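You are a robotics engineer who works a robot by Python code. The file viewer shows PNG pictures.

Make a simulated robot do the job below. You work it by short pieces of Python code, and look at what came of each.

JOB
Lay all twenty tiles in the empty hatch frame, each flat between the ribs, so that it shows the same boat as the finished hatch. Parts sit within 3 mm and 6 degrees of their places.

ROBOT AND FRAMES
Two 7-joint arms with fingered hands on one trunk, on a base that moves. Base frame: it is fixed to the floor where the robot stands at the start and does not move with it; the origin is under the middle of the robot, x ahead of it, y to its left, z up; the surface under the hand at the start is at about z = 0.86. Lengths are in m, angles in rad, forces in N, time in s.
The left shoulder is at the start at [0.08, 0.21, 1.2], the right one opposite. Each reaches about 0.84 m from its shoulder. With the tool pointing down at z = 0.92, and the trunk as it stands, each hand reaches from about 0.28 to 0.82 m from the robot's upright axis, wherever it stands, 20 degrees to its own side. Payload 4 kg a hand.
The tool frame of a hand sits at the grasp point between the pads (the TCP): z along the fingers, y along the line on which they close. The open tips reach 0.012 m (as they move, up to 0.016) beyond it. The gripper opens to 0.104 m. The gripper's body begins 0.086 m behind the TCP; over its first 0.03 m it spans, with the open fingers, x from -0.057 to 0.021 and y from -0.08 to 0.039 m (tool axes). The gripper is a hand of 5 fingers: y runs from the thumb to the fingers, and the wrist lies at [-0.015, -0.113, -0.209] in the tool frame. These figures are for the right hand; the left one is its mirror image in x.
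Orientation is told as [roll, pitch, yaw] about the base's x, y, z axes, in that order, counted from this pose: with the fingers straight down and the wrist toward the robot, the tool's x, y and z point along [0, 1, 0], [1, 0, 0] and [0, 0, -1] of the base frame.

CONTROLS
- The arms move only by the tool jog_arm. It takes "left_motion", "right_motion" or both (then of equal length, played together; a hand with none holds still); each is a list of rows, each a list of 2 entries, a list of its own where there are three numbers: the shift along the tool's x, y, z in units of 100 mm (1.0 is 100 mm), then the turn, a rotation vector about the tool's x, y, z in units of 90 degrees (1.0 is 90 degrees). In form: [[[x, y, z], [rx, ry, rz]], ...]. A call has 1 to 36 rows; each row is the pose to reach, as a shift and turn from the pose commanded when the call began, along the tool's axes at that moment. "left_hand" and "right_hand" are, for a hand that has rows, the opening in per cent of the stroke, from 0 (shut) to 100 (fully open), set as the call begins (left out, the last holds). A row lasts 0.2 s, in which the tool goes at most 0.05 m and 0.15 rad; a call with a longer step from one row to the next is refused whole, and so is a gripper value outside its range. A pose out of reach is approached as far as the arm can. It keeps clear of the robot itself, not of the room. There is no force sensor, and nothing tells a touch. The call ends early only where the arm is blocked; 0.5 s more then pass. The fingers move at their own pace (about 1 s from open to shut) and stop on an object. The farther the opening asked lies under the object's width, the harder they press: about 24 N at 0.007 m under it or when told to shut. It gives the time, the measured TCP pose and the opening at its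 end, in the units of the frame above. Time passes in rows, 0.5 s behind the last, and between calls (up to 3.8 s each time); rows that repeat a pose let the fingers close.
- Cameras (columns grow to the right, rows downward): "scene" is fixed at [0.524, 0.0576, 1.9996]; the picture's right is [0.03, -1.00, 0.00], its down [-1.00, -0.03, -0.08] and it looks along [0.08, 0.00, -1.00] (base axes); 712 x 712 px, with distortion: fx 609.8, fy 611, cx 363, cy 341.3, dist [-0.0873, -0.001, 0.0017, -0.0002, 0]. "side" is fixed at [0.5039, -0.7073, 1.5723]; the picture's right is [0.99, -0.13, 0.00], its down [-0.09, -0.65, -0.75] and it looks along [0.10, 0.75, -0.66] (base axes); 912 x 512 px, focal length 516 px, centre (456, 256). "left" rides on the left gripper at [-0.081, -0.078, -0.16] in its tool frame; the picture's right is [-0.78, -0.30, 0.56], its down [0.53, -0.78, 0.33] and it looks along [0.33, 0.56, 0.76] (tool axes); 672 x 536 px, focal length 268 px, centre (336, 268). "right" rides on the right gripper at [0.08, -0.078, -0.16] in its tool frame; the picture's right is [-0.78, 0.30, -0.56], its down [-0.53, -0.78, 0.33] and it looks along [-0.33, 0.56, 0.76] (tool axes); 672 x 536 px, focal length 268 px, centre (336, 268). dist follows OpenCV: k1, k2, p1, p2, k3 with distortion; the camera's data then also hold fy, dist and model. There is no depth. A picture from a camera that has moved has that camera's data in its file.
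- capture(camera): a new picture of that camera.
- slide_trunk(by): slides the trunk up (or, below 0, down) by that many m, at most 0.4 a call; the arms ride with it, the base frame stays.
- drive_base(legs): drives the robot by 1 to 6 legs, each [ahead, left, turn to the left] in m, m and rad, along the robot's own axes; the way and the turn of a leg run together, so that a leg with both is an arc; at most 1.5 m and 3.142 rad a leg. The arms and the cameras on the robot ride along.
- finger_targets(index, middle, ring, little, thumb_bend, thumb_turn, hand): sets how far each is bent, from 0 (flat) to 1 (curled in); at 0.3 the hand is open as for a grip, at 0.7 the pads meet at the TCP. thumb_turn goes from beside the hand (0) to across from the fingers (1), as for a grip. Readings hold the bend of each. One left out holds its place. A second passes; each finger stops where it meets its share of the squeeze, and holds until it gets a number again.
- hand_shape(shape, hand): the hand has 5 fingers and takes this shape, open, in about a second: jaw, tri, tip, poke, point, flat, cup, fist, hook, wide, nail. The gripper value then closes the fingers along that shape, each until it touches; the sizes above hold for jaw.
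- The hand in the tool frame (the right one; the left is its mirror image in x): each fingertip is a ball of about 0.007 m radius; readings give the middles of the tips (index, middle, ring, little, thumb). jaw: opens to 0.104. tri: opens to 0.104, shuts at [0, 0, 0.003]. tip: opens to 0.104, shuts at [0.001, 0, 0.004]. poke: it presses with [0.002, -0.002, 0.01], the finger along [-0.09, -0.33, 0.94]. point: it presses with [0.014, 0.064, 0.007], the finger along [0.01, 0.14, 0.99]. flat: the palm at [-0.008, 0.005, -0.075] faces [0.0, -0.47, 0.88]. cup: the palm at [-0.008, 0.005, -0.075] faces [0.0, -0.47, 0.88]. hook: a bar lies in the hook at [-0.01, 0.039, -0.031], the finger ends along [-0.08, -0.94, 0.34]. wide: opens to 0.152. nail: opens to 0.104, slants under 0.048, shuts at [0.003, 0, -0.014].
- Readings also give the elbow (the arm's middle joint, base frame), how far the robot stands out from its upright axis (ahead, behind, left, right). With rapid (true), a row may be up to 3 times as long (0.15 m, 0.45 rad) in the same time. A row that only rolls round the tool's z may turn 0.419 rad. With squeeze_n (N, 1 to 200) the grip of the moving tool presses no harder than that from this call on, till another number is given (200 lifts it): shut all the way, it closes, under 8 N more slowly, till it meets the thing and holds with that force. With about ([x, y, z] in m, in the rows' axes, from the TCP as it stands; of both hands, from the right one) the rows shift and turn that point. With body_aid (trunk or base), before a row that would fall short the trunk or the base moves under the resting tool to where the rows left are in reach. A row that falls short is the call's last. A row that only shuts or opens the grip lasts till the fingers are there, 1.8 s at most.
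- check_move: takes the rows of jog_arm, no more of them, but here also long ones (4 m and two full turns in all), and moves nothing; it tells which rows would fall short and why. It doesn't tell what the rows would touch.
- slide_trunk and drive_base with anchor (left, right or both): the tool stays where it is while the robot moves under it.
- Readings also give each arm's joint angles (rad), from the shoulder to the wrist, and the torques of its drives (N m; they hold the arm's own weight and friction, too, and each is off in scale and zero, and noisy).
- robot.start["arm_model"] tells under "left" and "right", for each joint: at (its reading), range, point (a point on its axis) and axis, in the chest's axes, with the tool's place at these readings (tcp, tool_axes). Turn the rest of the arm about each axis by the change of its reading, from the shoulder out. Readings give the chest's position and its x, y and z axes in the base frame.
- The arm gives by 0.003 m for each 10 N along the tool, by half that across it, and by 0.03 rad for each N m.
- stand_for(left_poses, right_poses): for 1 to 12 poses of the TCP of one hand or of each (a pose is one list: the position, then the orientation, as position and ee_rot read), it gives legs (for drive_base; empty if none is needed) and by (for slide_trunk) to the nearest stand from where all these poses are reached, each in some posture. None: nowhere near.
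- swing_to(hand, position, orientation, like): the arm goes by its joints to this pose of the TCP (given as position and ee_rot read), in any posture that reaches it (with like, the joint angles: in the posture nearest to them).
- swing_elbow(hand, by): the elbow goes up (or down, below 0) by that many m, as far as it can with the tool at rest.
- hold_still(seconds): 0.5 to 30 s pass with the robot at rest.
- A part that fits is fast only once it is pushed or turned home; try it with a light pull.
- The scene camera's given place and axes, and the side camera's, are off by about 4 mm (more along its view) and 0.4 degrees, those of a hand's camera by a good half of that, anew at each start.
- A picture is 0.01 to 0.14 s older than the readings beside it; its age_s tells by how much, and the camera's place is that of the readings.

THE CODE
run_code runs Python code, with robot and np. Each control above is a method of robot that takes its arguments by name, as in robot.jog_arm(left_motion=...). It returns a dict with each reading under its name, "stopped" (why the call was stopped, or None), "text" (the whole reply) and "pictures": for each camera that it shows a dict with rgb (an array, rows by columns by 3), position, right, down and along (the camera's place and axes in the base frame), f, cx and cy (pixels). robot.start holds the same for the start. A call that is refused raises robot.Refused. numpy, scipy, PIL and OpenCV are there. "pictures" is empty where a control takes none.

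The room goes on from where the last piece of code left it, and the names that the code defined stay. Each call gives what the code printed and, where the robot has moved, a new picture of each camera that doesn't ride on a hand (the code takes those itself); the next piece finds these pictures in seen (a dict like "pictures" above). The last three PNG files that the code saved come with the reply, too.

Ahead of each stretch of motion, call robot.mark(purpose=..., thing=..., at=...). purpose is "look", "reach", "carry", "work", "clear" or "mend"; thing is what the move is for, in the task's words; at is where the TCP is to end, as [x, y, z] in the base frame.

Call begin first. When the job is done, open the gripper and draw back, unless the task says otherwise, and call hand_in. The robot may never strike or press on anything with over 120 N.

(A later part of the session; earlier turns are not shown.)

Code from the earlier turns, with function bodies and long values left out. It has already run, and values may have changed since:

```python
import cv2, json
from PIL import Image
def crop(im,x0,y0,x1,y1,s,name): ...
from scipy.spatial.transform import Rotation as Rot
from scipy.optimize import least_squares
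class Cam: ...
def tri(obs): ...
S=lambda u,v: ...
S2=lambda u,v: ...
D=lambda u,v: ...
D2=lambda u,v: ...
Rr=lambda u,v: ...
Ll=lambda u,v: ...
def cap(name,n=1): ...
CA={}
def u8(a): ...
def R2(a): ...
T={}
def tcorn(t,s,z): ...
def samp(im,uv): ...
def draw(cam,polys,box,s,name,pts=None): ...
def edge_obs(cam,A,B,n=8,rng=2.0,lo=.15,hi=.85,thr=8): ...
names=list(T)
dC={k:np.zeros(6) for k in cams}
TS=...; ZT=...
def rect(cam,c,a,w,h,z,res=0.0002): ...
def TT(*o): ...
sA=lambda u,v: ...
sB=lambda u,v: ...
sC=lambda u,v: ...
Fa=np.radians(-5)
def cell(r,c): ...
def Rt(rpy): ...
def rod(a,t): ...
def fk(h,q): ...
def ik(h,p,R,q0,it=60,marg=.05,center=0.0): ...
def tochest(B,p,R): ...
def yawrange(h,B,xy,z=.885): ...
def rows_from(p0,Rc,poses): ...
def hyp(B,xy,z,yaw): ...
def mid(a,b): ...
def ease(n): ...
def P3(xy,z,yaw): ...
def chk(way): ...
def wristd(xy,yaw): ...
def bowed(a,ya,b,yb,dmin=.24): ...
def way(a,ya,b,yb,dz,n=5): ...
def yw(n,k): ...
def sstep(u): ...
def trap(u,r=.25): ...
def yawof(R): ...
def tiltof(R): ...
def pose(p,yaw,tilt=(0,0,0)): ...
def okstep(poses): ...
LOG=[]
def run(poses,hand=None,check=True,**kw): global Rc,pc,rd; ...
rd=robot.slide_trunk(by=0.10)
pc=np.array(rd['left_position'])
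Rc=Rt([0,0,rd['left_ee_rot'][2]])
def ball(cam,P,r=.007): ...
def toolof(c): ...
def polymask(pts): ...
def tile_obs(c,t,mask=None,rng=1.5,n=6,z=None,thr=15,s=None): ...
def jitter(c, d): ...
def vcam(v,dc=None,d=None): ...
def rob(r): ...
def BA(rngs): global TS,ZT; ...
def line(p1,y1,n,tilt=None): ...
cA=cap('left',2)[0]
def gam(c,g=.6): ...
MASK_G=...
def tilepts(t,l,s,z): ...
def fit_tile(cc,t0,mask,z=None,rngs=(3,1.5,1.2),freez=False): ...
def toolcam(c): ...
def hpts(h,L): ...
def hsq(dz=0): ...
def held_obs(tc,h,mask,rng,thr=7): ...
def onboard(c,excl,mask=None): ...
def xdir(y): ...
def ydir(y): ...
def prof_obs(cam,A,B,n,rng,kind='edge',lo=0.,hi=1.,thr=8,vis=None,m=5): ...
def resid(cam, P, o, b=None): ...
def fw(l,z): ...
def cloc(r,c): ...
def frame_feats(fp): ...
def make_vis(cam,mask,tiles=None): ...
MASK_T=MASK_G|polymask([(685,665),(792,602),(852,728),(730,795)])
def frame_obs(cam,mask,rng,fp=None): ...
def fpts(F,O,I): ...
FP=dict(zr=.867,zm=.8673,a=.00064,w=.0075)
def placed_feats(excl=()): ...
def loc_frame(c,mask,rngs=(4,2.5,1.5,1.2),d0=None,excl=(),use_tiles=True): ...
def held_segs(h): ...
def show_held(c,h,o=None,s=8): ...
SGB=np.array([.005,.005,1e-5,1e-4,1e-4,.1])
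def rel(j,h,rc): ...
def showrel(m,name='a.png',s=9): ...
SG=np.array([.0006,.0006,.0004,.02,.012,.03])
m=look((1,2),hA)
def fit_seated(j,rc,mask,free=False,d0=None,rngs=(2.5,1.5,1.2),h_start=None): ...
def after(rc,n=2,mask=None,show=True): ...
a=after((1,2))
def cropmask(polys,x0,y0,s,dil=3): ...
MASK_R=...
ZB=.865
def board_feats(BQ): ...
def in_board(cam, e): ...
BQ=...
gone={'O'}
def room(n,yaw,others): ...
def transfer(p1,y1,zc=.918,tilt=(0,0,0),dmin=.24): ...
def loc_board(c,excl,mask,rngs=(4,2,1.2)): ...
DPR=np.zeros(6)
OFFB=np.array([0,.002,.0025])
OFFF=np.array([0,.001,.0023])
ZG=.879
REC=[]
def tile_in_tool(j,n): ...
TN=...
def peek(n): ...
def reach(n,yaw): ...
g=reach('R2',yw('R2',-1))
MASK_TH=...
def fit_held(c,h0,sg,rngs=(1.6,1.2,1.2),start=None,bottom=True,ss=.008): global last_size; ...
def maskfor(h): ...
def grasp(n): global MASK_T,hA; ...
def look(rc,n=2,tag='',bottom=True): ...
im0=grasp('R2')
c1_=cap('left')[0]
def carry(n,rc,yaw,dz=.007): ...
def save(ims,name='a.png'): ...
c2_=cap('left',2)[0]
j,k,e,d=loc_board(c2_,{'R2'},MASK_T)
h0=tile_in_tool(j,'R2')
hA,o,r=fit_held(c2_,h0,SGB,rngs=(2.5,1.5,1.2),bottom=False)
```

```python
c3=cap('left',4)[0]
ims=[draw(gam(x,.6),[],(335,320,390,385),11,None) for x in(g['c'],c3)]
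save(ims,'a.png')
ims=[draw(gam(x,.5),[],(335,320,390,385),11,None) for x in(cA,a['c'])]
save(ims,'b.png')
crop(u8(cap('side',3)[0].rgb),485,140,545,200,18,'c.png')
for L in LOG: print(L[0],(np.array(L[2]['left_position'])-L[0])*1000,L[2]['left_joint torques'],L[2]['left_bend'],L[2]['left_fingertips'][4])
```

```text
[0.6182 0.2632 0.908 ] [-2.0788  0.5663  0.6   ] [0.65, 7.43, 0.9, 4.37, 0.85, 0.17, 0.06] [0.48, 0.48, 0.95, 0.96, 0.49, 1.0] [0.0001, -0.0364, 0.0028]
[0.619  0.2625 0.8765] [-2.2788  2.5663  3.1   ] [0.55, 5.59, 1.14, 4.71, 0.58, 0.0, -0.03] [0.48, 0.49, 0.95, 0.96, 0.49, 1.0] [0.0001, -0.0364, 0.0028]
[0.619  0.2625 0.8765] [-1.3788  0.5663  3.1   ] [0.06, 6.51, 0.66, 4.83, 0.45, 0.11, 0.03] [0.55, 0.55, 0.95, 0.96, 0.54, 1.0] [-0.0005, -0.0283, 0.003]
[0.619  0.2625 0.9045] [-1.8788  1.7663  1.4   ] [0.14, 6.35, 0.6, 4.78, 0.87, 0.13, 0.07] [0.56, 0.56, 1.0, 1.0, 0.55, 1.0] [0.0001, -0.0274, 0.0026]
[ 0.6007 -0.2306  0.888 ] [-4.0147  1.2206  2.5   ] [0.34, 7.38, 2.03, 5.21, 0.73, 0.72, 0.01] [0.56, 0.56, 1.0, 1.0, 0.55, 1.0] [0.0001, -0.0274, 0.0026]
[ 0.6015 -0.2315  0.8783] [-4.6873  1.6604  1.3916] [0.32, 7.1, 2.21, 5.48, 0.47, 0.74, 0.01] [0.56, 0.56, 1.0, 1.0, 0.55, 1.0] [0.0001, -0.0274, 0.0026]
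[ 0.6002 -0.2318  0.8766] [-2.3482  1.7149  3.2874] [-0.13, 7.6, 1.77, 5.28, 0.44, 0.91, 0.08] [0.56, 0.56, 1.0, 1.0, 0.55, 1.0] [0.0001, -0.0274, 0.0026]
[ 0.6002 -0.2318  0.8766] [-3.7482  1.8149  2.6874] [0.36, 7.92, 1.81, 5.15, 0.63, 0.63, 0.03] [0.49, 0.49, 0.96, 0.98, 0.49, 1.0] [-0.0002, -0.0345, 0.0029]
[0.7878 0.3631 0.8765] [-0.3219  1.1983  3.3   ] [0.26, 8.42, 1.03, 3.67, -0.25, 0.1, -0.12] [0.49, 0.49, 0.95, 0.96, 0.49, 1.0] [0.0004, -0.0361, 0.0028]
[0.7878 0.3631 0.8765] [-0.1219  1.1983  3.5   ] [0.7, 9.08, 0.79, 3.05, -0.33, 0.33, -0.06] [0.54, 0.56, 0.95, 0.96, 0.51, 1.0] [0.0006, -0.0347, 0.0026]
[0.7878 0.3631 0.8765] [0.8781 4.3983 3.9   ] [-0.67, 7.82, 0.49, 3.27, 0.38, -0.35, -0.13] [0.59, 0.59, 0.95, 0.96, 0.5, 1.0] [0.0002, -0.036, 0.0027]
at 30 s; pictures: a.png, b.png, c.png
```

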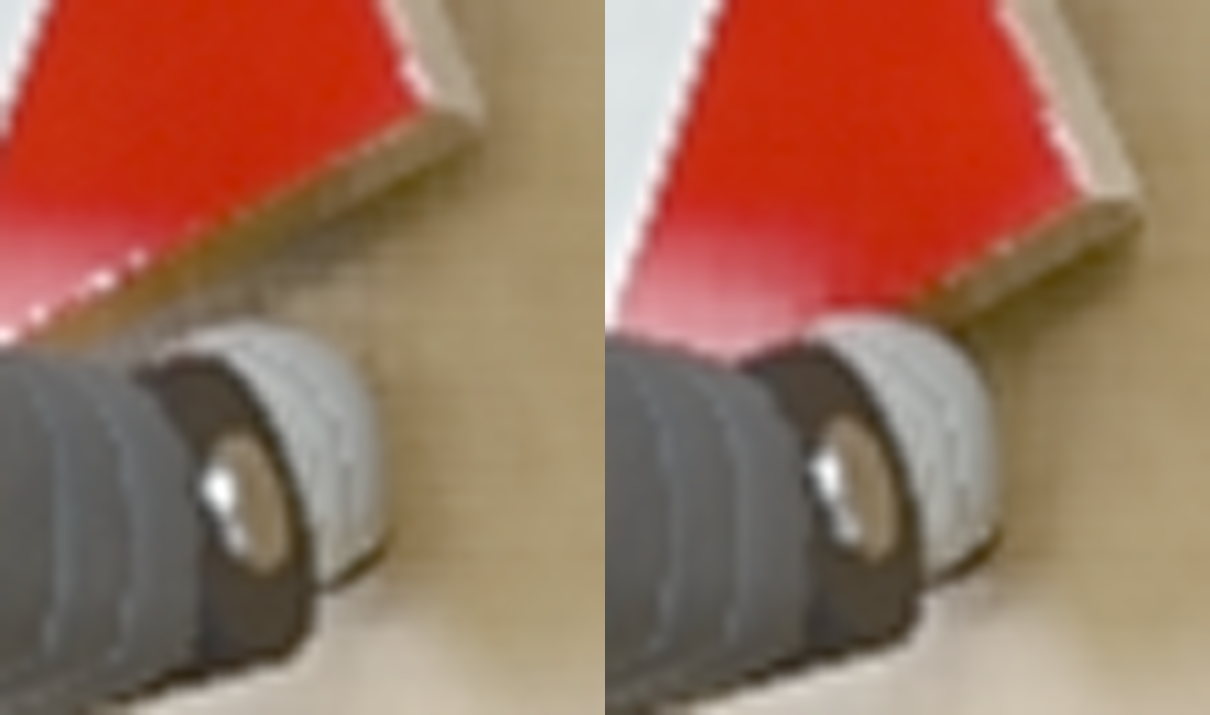

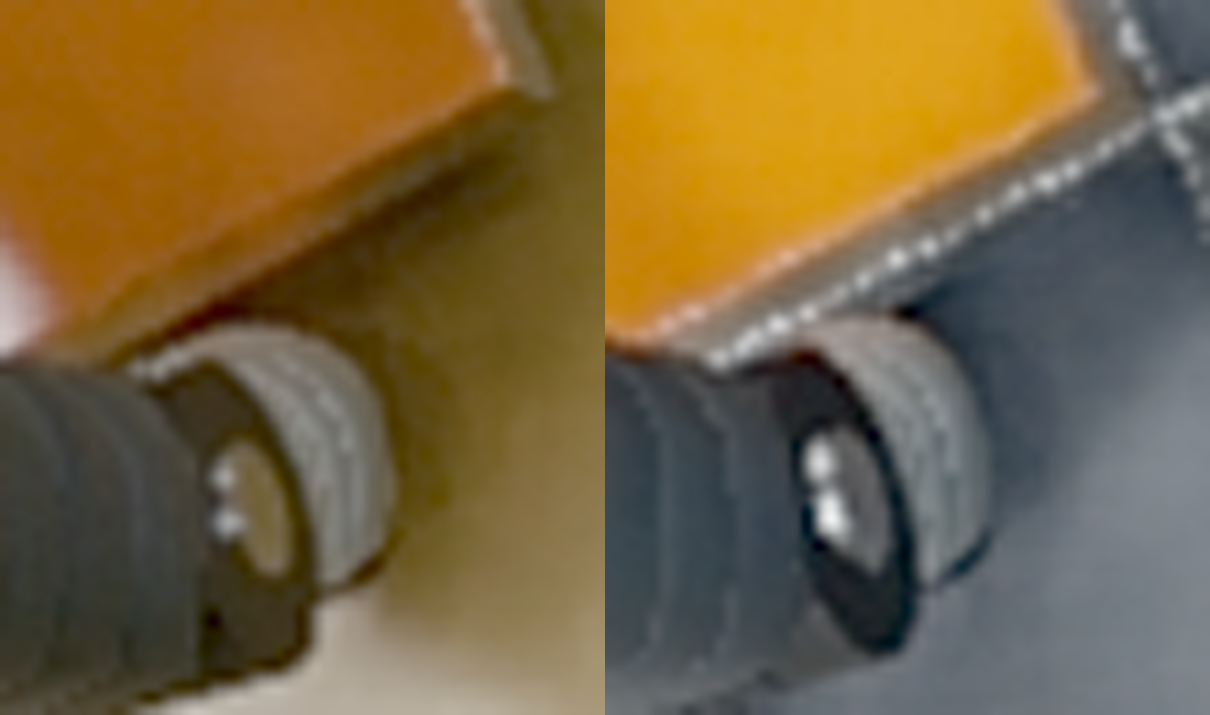

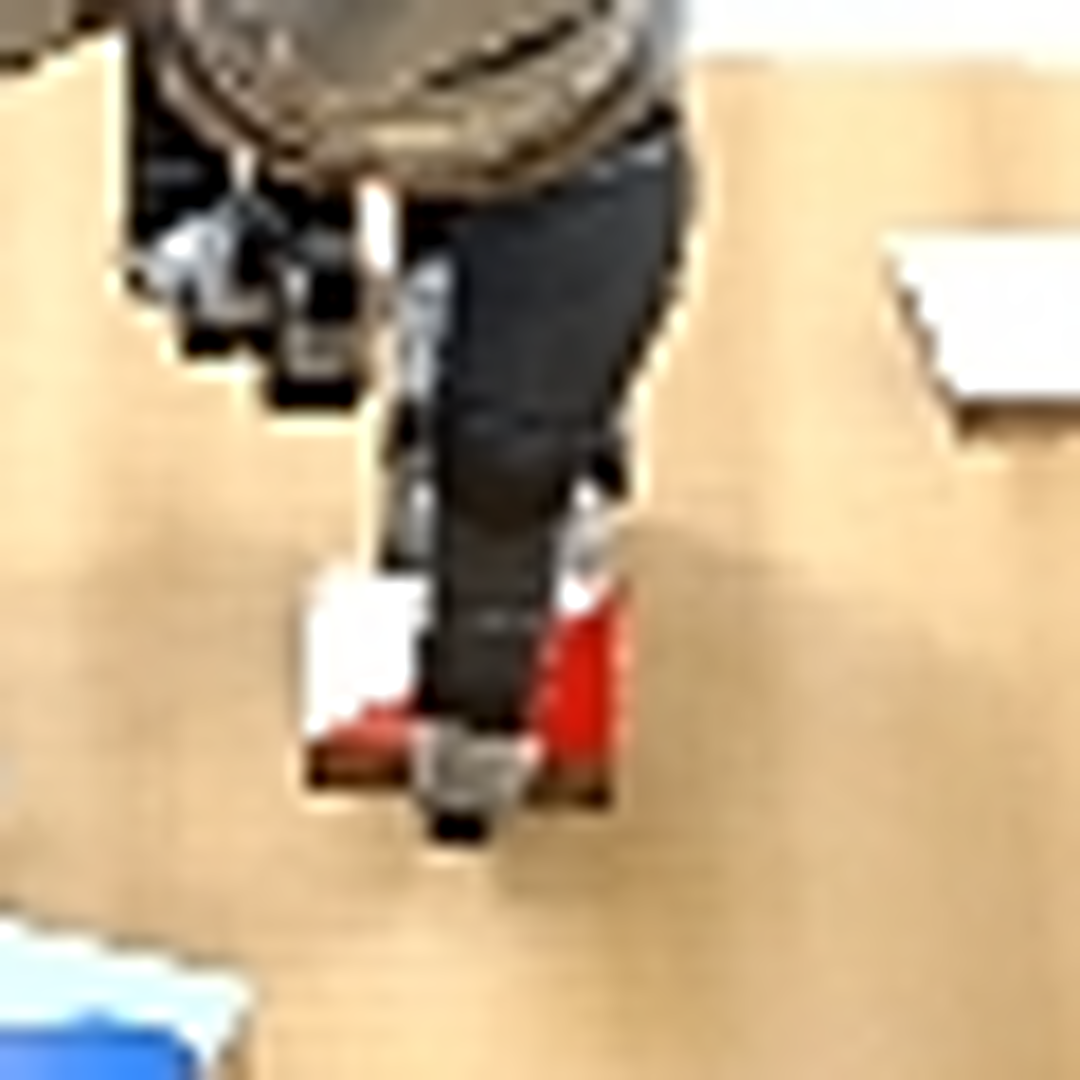

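```python
p,R=toolof(j); h0=tile_in_tool(j,'R2'); h0[1]=-.0072; h0[0]=.003
hA,o,r=fit_held(c3,h0,SGB,rngs=(2.5,1.5,1.2),bottom=False); print(hA*1000,len(o),r.std()); im0=show_held(c3,hA,o,7)
robot.mark(purpose='carry',thing='red sail tile',at=[*cell(0,2).tolist(),0.88])
run(line(pc+[0,0,.018],yawof(Rc),4)); print(rd['left_fingertips'],rd['left_bend'])
c4=cap('left',2)[0]; h,o,r=fit_held(c4,hA,np.array([.001,.002,.001,.03,.03,.05]),rngs=(3,2,1.2),bottom=False); print(h*1000,len(o),r.std())
print(toolof(loc_board(c4,{'R2'},maskfor(h))[0])[0]-pc)
save([im0,show_held(c4,h,o,7)])
```

```text
[  2.6318  -5.8992   6.9111  14.7891   0.1649 -28.912 ] 17 0.15773737421456266
t 32.3 rows 4 cmd [0.7878 0.3631 0.8945] err mm [-2.4  0.2  0.8] mrad [5. 5. 1.] gap 0.0332 elbow [0.4672, 0.1583, 1.0272]
[[-0.009, 0.0197, 0.0054], [0.0095, 0.0195, 0.0039], [0.0249, -0.005, -0.0649], [0.0369, -0.0067, -0.0693], [-0.0011, -0.0335, 0.0036]] [0.6, 0.61, 1.0, 1.0, 0.54, 1.0]
[  2.5103  -5.9966   6.8428  16.3339 -16.0489 -21.0738] 17 0.09775231950272827
[ 0.0008 -0.0006  0.0001]
at 32 s; pictures: scene, side, a.png
```

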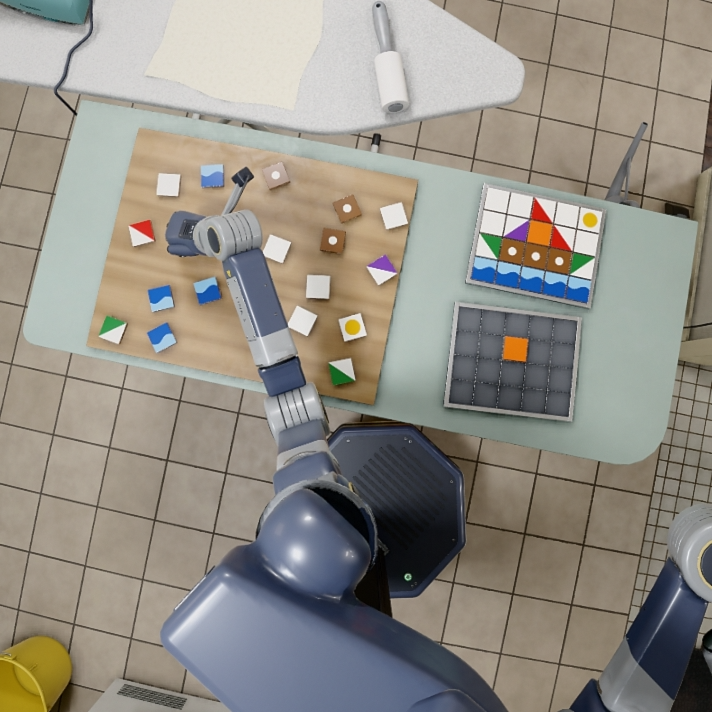

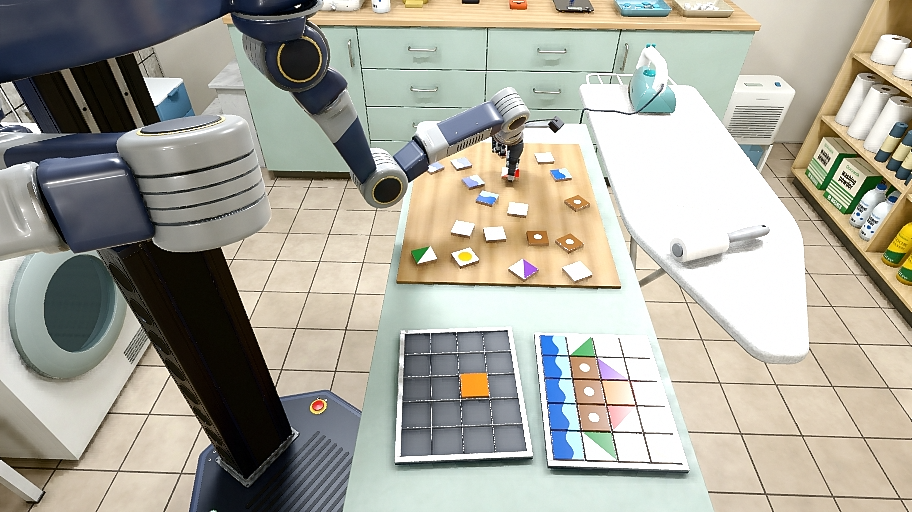

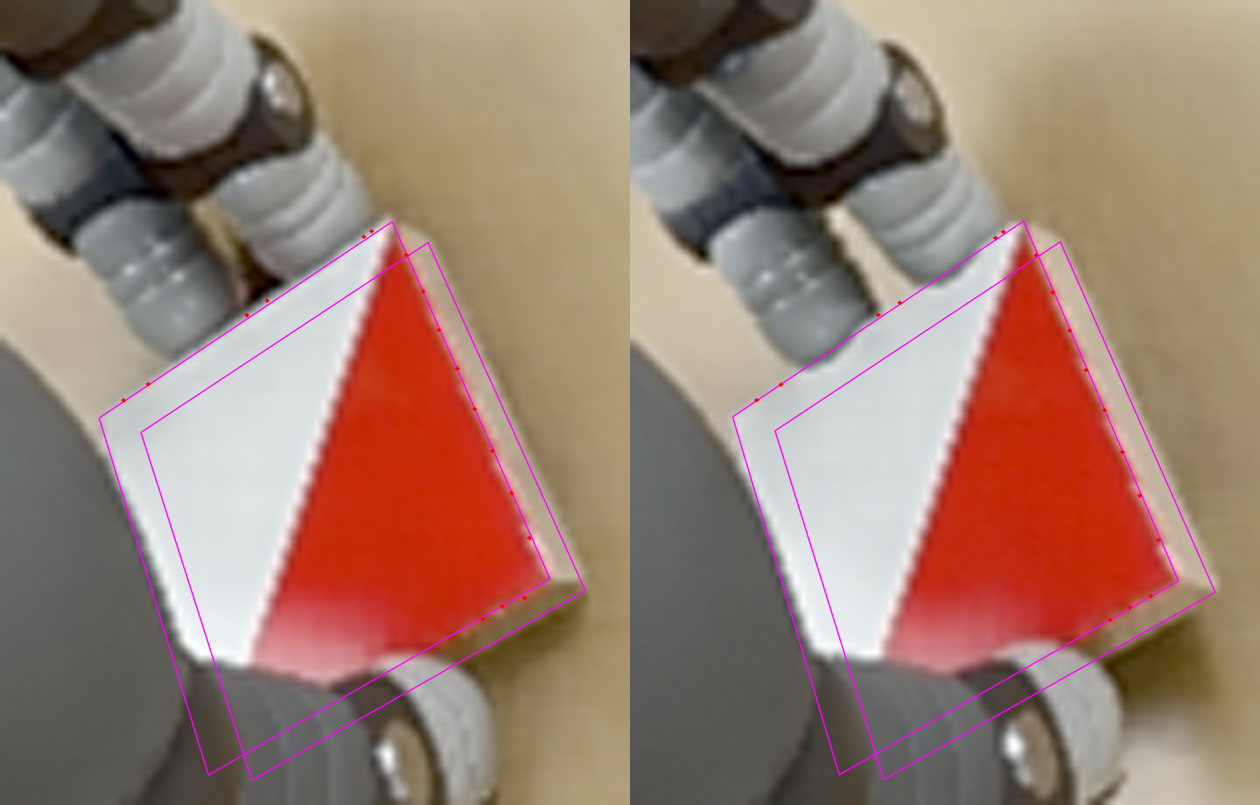

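```python
hA=h.copy(); hA[4]=0; MASK_T=maskfor(hA); gone.add('R2')
MASK_TH=cropmask([[(0,385),(100,480),(160,600),(200,720),(345,745),(400,725),(470,715),(540,750),(560,830),(470,920),(0,920)]],300,255,8,dil=3)|cropmask([[(345,715),(400,690),(470,675),(520,710),(540,800),(345,800)]],300,255,8,dil=3)
m=carry('R2',(0,2),-95); print(rd['left_joint angles'])
save([show_held(m['c'],m['h'],m['o'],9)]); showrel(m,'b.png');
```

```text
t 38.6 rows 27 cmd [ 0.6412 -0.2411  0.8865] err mm [-3.4 -0.4  3.4] mrad [ 2. -1.  0.] gap 0.034 elbow [0.4749, 0.092, 1.0243]
 held [  2.5  -6.1   6.8  17.9 -15.2 -31.1] size 0.005 rms 0.27 n 28 | frame n 195 mad 0.15 true-cmd [-0.2 -0.6  3.1] | off [-0.83 -1.35] dz 7.9 yaw 0.51 tilt [1.1 0.8]
[0.559, 0.464, -0.682, 1.4, 0.768, -1.321, -0.846]
at 39 s; pictures: scene, side, a.png, b.png
```

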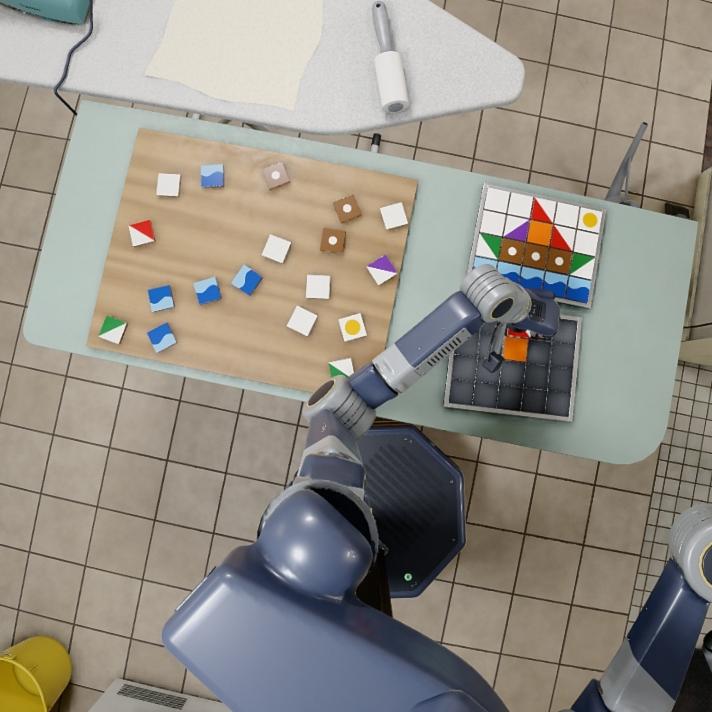

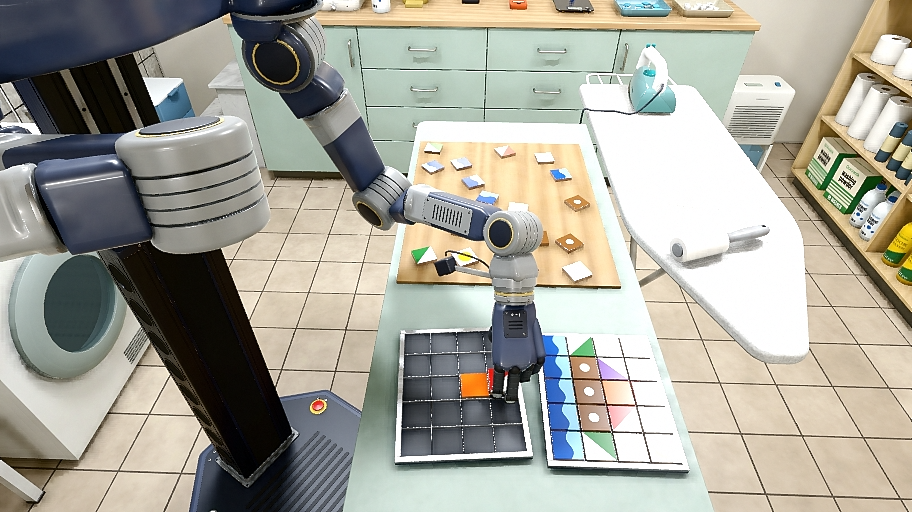

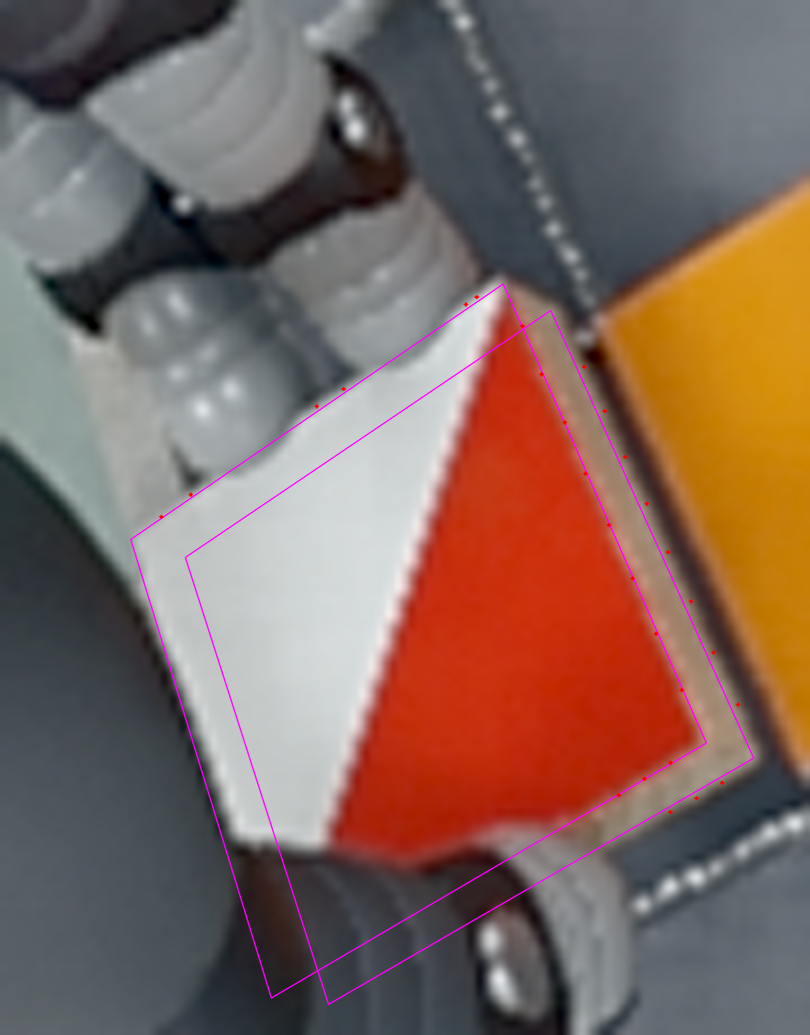

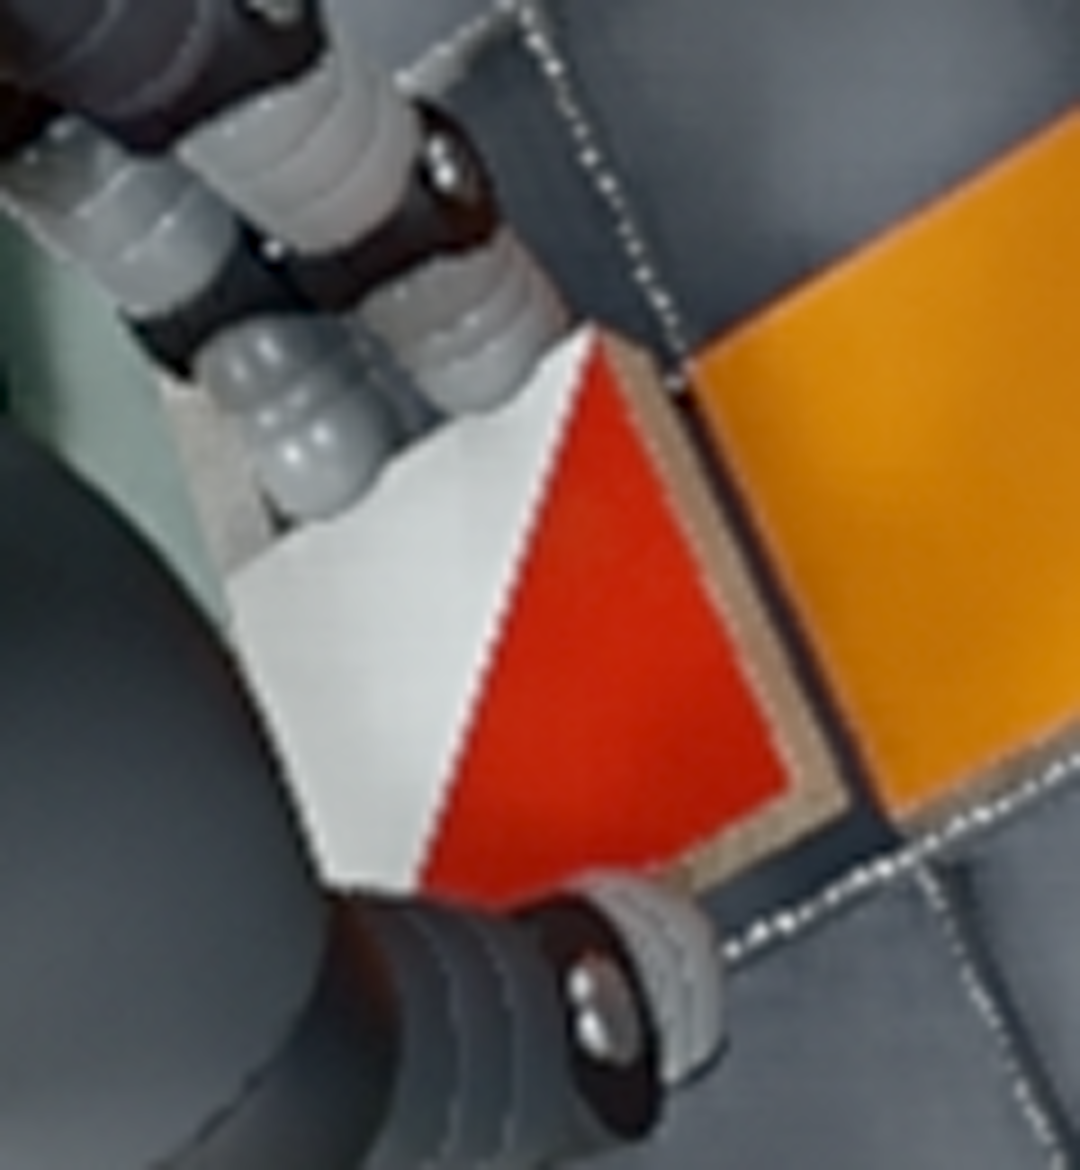

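```python
def lower(m,rc,dz,n=3,gain=1.,extra=(0,0),**kw):
    # bring the tile's bottom to dz over the ribs, centred; the turn is about the tile
    y1=yawof(Rc)-m['dy']; h=m['h']; sh=(xdir(yawof(Rc))-xdir(y1))*h[0]+(ydir(yawof(Rc))-ydir(y1))*h[1]
    dl=np.r_[-R2(Fa)@(m['l']*gain-np.array(extra))+sh,dz-m['dz']]; p0=pc.copy(); y0=yawof(Rc); poses=[]
    for i in range(1,n+1):
        uh=min(1,i/max(1,n-1)); uz=float(trap(i/n,.35)); poses.append(pose(p0+dl*[uh,uh,uz],y0+(y1-y0)*uh,tiltof(Rc)))
    run(poses,check=False); m2=look(rc,**kw); print('   asked',(dl*1000).round(1),'got',((toolof(m2['j'])[0]-toolof(m['j'])[0])*1000).round(1),rd['left_joint angles']); return m2
m=lower(m,(0,2),.0012,bottom=False)
save([show_held(m['c'],m['h'],m['o'],9)]);
```

```text
t 39.6 rows 3 cmd [ 0.6421 -0.2398  0.8798] err mm [-2.8  2.2  1.6] mrad [2. 1. 1.] gap 0.0335 elbow [0.471, 0.0955, 1.0262]
 held [  2.5  -5.9   6.8  15.5  -6.8 -26. ] size 0.003 rms 0.15 n 17 | frame n 193 mad 0.15 true-cmd [0.3 1.4 2.3] | off [0.48 1.83] dz 0.4 yaw -0.30 tilt [0.9 0.3]
   asked [ 0.9  1.3 -6.7] got [ 1.4  3.2 -7.6] [0.565, 0.457, -0.682, 1.382, 0.773, -1.311, -0.88]
at 40 s; pictures: scene, side, a.png
```

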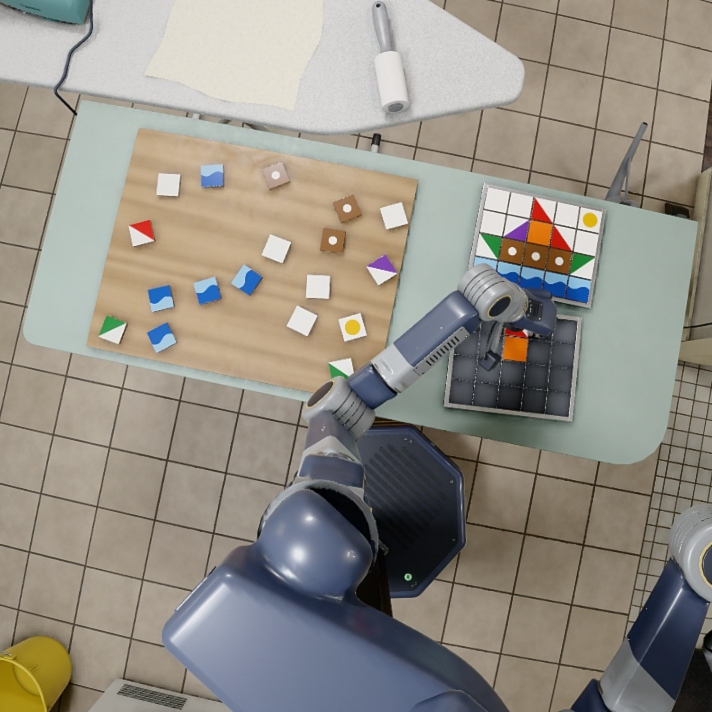

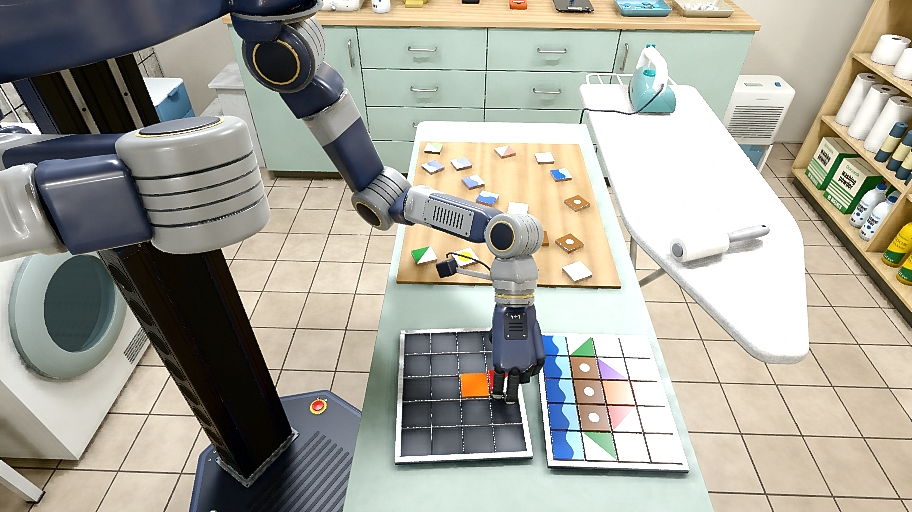

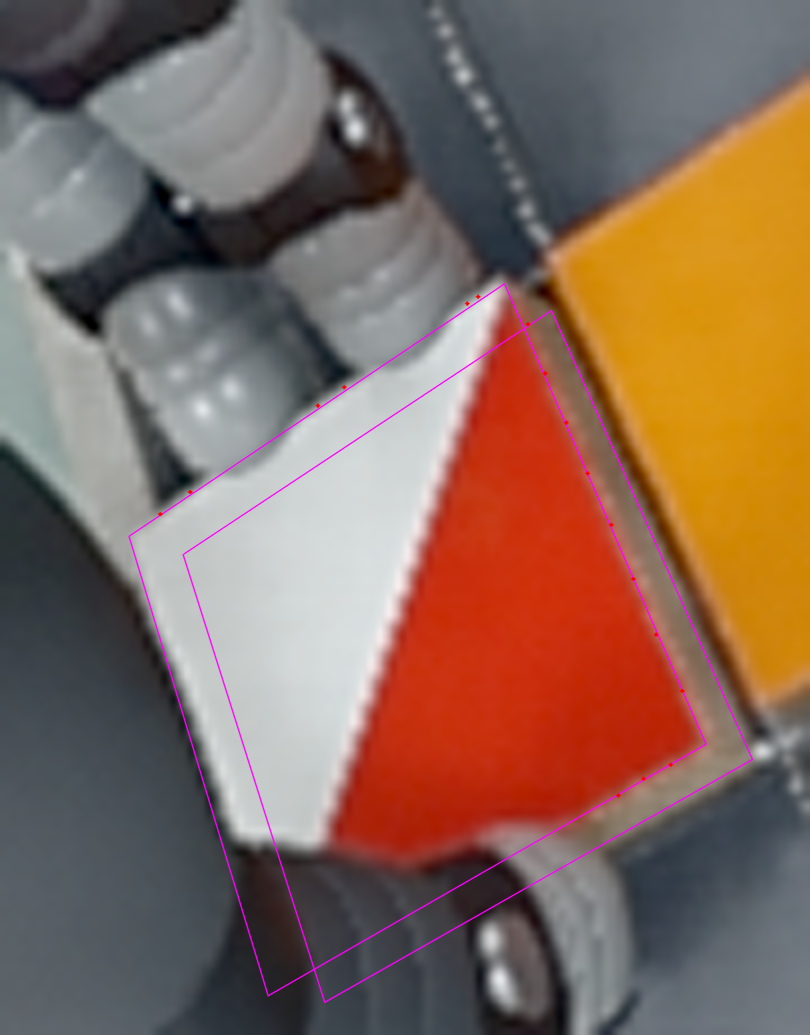

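```python
def seat(m,rc,dz=-.0018,extra=(0,0),**kw):
    y1=yawof(Rc)-m['dy']; h=m['h']; sh=(xdir(yawof(Rc))-xdir(y1))*h[0]+(ydir(yawof(Rc))-ydir(y1))*h[1]
    dl=np.r_[-R2(Fa)@(m['l']-np.array(extra))+sh,dz-m['dz']]; t0=tiltof(Rc)
    run([pose(pc+dl*[1,1,u],y1,t0) for u in(0,.3,1)],check=False); m2=look(rc,bottom=False); print('   asked',(dl*1000).round(1),'got',((toolof(m2['j'])[0]-toolof(m['j'])[0])*1000).round(1),rd['left_joint angles']); return m2
m=seat(m,(0,2))
save([show_held(m['c'],m['h'],m['o'],9)]);
```

```text
t 40.6 rows 3 cmd [ 0.6415 -0.2416  0.8776] err mm [-2.5  1.7  2. ] mrad [ 2.  1. -4.] gap 0.0327 elbow [0.4723, 0.0947, 1.025]
 held [ 2.3 -5.8  6.8 21.2 -5.5 -6.3] size 0.003 rms 0.15 n 17 | frame n 189 mad 0.16 true-cmd [0.6 1.4 2.2] | off [ 0.09 -0.06] dz -2.0 yaw -1.45 tilt [1.3 0.1]
   asked [-0.6 -1.8 -2.2] got [-0.3 -1.8 -2.3] [0.56, 0.457, -0.682, 1.372, 0.773, -1.302, -0.88]
at 41 s; pictures: scene, side, a.png
```

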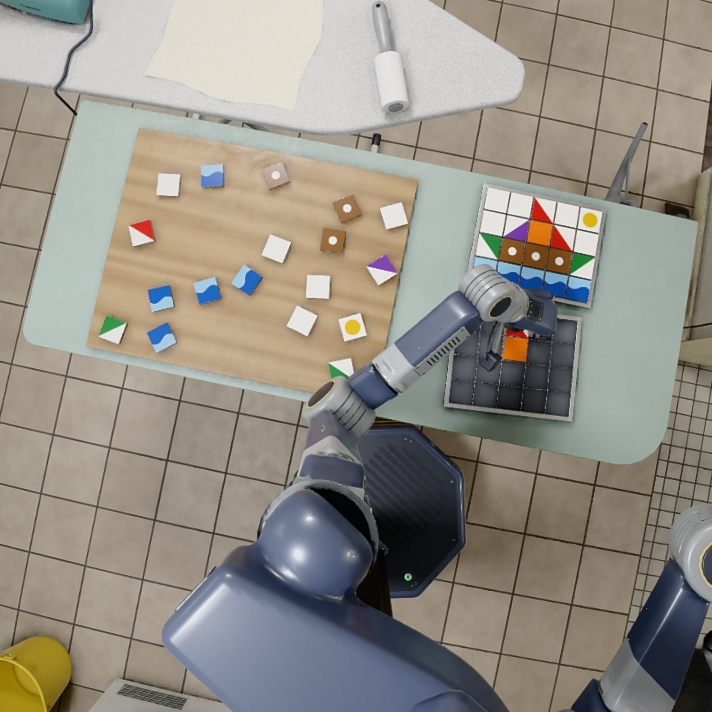

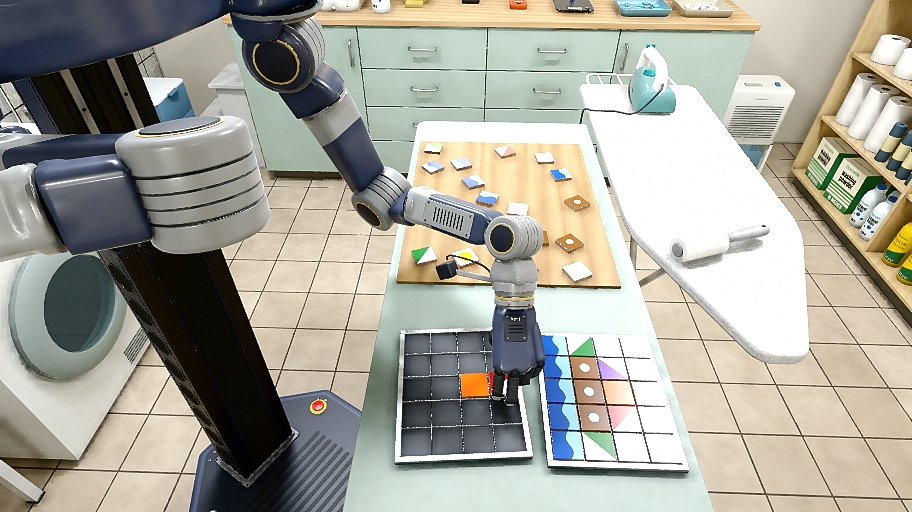

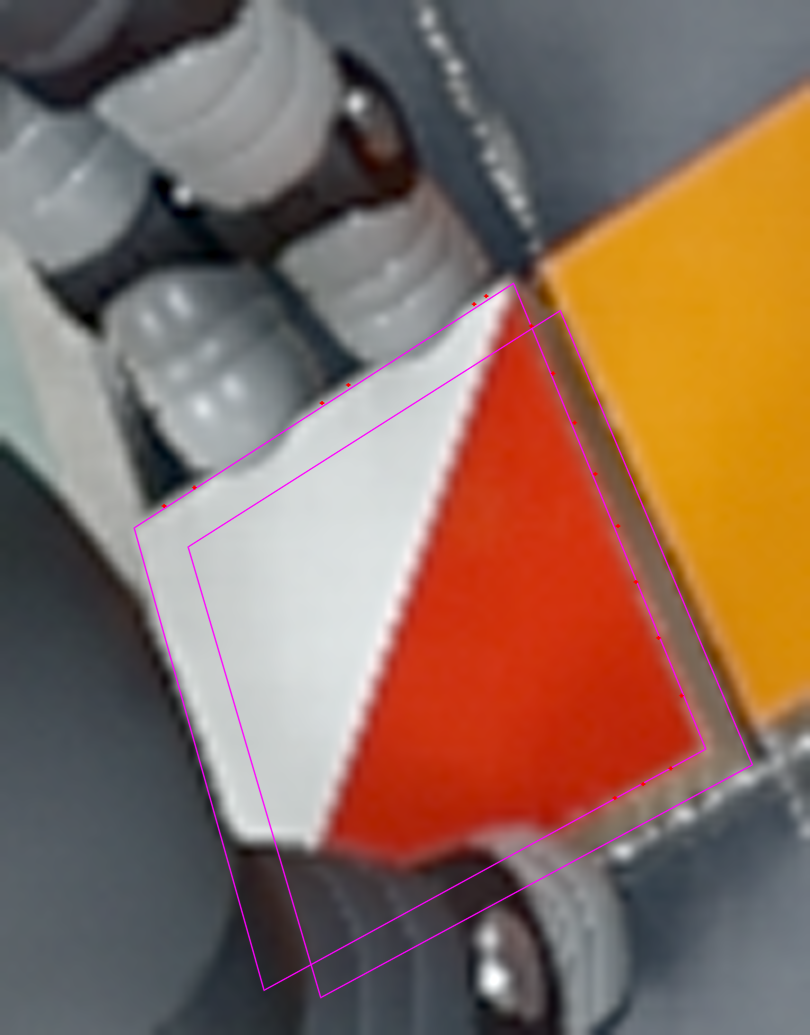

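```python
def release(rc,n,op=52):
    robot.mark(purpose='clear',thing=TN[n[0]],at=(pc+OFFF).tolist())
    run([(pc,Rc)],hand=op,check=False); a=after(rc); REC.append(('rel',len(LOG)-1,a['c'],a['j'])); return a
a=release((0,2),'R2',62); print(rd['left_fingertips'])
save([a['im'],draw(gam(a['c'],.7),[],(295,250,405,380),7,None)])
```

```text
t 42.2 rows 1 cmd [ 0.6415 -0.2416  0.8776] err mm [-2.8  1.8  1.7] mrad [ 2.  1. -4.] gap 0.0671 elbow [0.4723, 0.0947, 1.025]
seated fit: off [-0.45  0.27] yaw -0.73 size -0.000 rms 0.08 n 18 | free: off [-0.37  0.2 ] dz -0.16 tilt [-0.  -0.1] rms 0.08 | frame 195 0.15 [0.2 1.5 1.5]
[[-0.0087, 0.0407, 0.0041], [0.0088, 0.04, 0.0032], [0.0251, -0.0071, -0.0551], [0.0361, -0.0085, -0.0622], [-0.0003, -0.0398, 0.0033]]
at 42 s; pictures: scene, side, a.png
```

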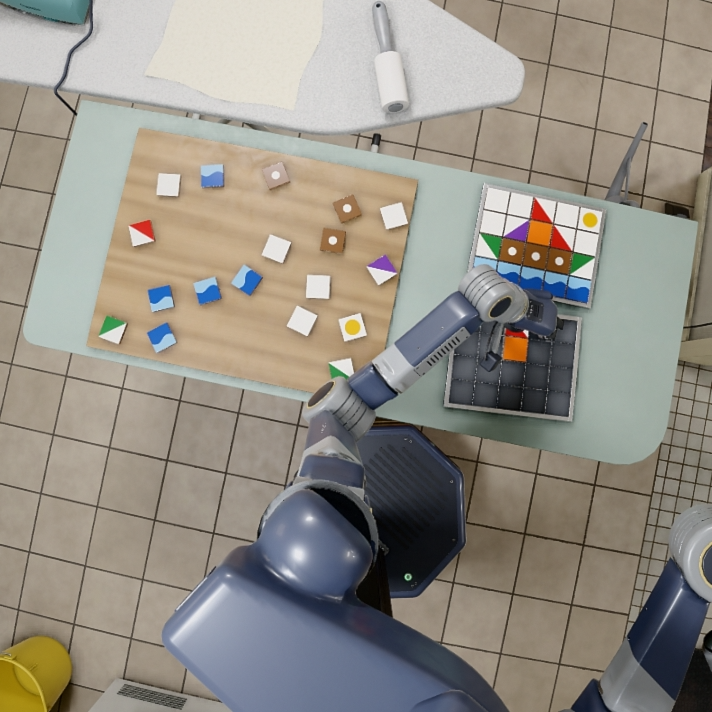

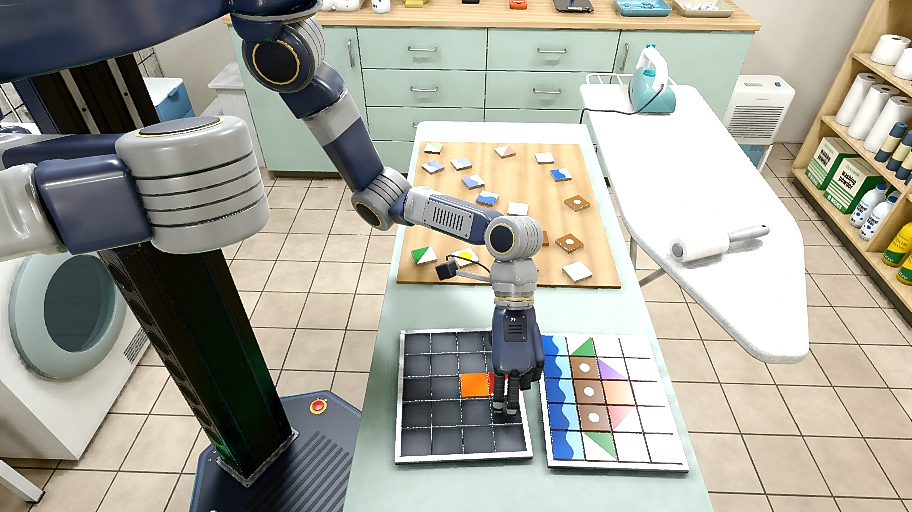

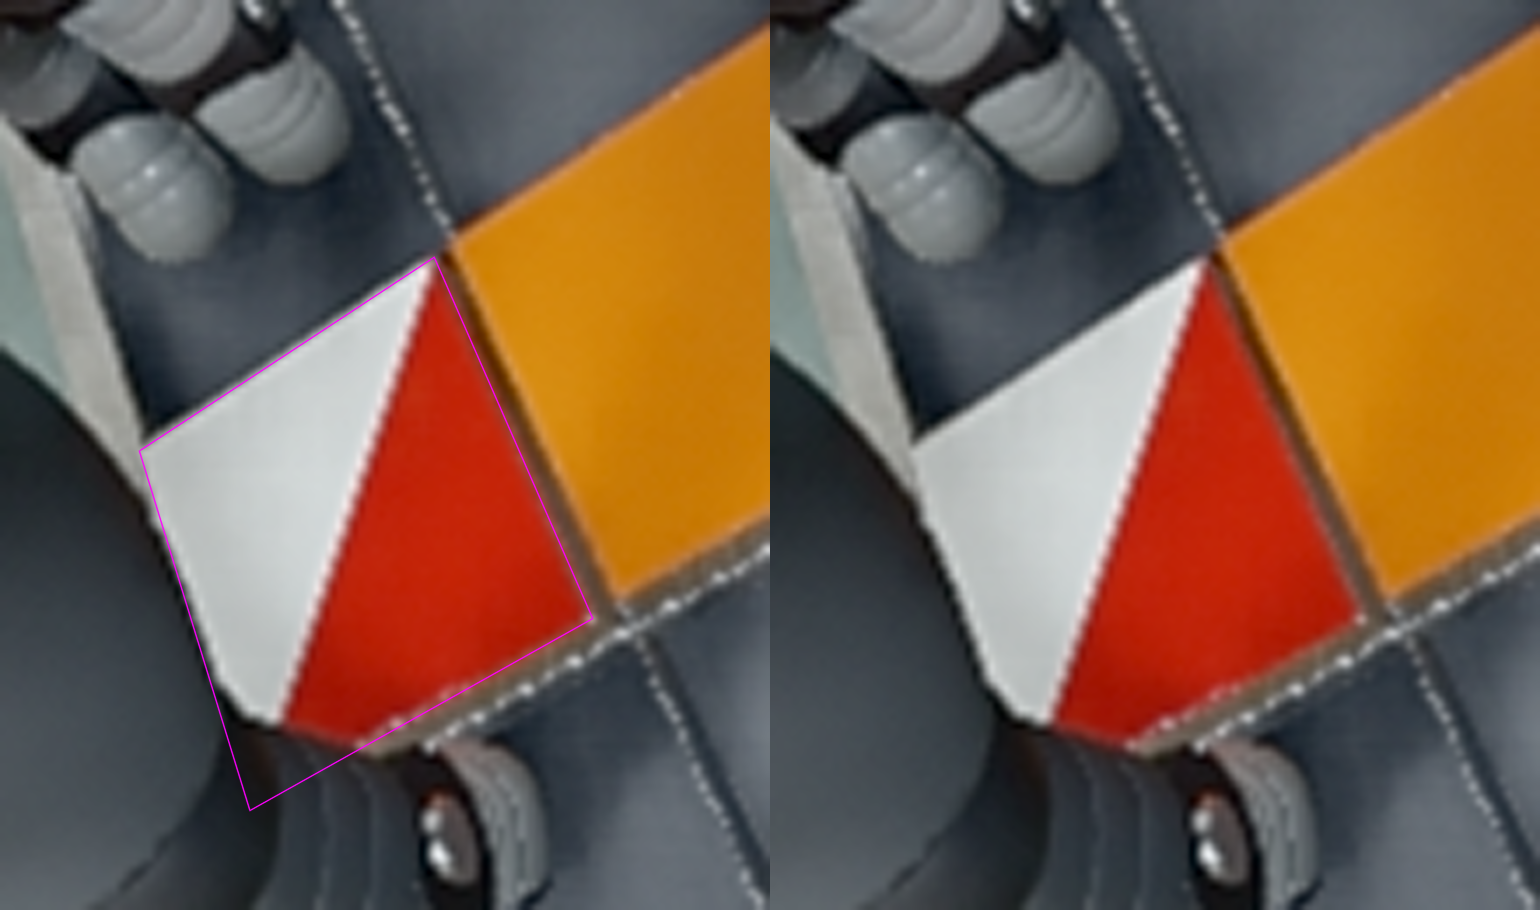

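```python
MASK_TH=cropmask([[(0,385),(100,480),(160,600),(200,710),(345,715),(400,690),(470,675),(520,710),(540,800),(470,920),(0,920)]],300,255,8,dil=3)
cur=None
def pattern_segs(kind,h,rad):
    s=TS/2; L=[]
    if kind in'HS':
        for a in np.arange(12)*np.pi/6:
            u=np.array([np.cos(a),np.sin(a),0]); v=np.array([-np.sin(a),np.cos(a),0]); L.append((u*rad-v*.001,u*rad+v*.001,1,.8,'c'))
    return L
RAD={'H':.0085,'S':.0147}
def fit_held(c,h0,sg,rngs=(1.6,1.2,1.2),start=None,bottom=True,ss=.008):
    tc=toolcam(c); x=np.r_[h0 if start is None else start,0.,0.]; vis=make_vis(tc,MASK_TH,[]); kind=cur[0]
    for k,rng in enumerate(rngs):
        O=[];L=[];W=[];C=[]
        for a,b,n,w,*t in held_segs(x)+(pattern_segs(kind,x,RAD[kind]) if kind in RAD else []):
            if a[2]>0 and not bottom: continue
            if kind=='H' and not t and k==0 and rng>1.7: continue
            A,B=hpts(x[:6],np.array([a,b])); o=prof_obs(tc,A,B,n,rng,thr=6,vis=vis); O.append(o); L.append(a+(b-a)*o[:,:1]); W.append(w*np.minimum(1,o[:,6]/25)); C+=[bool(t)]*len(o)
        O=np.vstack(O);L=np.vstack(L);W=np.concatenate(W);C=np.array(C)
        def g(y):
            f=1+np.where(C,y[7],y[6]); return resid(tc,hpts(y[:6],L*np.c_[f,f,np.ones(len(f))]),O)
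        f=lambda y:np.r_[rob(g(y)/.25)*W*.8,(y[:6]-h0)/sg,y[6]/ss,y[7]/.05]
        s=least_squares(f,x,x_scale=1e-3); x=s.x
    global last_size; last_size=x[6]
    return x[:6],O,g(x)
ZG=.8802; EB=[(-41,0.,2.3),(-41,0.,2.3),(74,2.6,0.),(74,.8,-.6)]; ZOFF=.003
def offb(yaw):
    A=[];b=[]
    for y,ex,ey in EB:
        M=R2(np.radians(y)); A+=[[1,0,*M[0]],[0,1,*M[1]]]; b+=[ex,ey]
    A+=[[0,0,.6,0],[0,0,0,.6]]; b+=[0,0]; s=np.linalg.lstsq(np.array(A),np.array(b),rcond=None)[0]
    return np.r_[(s[:2]+R2(np.radians(yaw))@s[2:])/1000,ZOFF]
def reach(n,yaw,op=None,dmin=.24):
    global cur; cur=n
    tt=np.r_[T[n][:2]+xdir(yaw)*.001,ZG]
    print('room',room(n,yaw,set(names)-gone))
    poses=transfer(tt-offb(yaw),yaw,dmin=dmin)
    robot.mark(purpose='reach',thing=TN[n[0]],at=tt.tolist())
    run(poses,hand=op); g=peek(n); REC.append(('reach',len(LOG)-1,g['c'],g['j'])); EB.append((yaw,*((g['p']-pc)[:2]*1000))); return g
def grasp(n,shift=None):
    global hA,MASK_T
    run([(pc,Rc)]*2,hand=0,squeeze_n=8,check=False); ft=np.array(rd['left_fingertips'])
    c=cap('left',2)[0]; j,k,e,d=loc_board(c,{n},MASK_R|polymask([(675,665),(792,602),(852,728),(720,795)])); h0=tile_in_tool(j,n)
    h1=h0.copy(); h1[1]=(ft[:2,1].mean()+ft[4,1])/2+.0008
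    hA,o,r=fit_held(c,h1,SGB,rngs=(2.5,1.5,1.2),bottom=False); MASK_T=maskfor(hA); gone.add(n)
    span=ft[:2,1].mean()-ft[4,1]
    print('gripped: before',(h0*1000).round(1),'now',(hA*1000).round(1),'size %.3f rms %.2f n %d'%(last_size,r.std(),len(o)),'true-cmd',((toolof(j)[0]-pc)*1000).round(1),'tips',ft[[0,1,4],1]*1000,'span %.1f'%(span*1000))
    REC.append(('grip',len(LOG)-1,c,j))
    return show_held(c,hA,o,6),(.051<span<.0565 and abs(hA[1])<.003)
g=reach('H3',yw('H3',-1),op=57); print(rd['left_joint angles'])
save([show_held(g['c'],g['h'])])
```

```text
room (28, 'H2')
t 45.4 rows 14 cmd [0.7939 0.117  0.8772] err mm [-2.1  2.5  3.3] mrad [-1.  2.  3.] gap 0.0581 elbow [0.5214, 0.1985, 1.0729]
at H3 tile in tool [-1.2  0.3  6.   3.9  1.6  2.2] z 0.8790 true-cmd [1.6 3.4 1.8] n 76 0.61 d [ 3.   2.   0.4  0.1 -2.2  0.9]
[1.203, 0.764, -0.473, 0.86, 0.953, -1.721, -1.778]
at 45 s; pictures: scene, side, a.png
```

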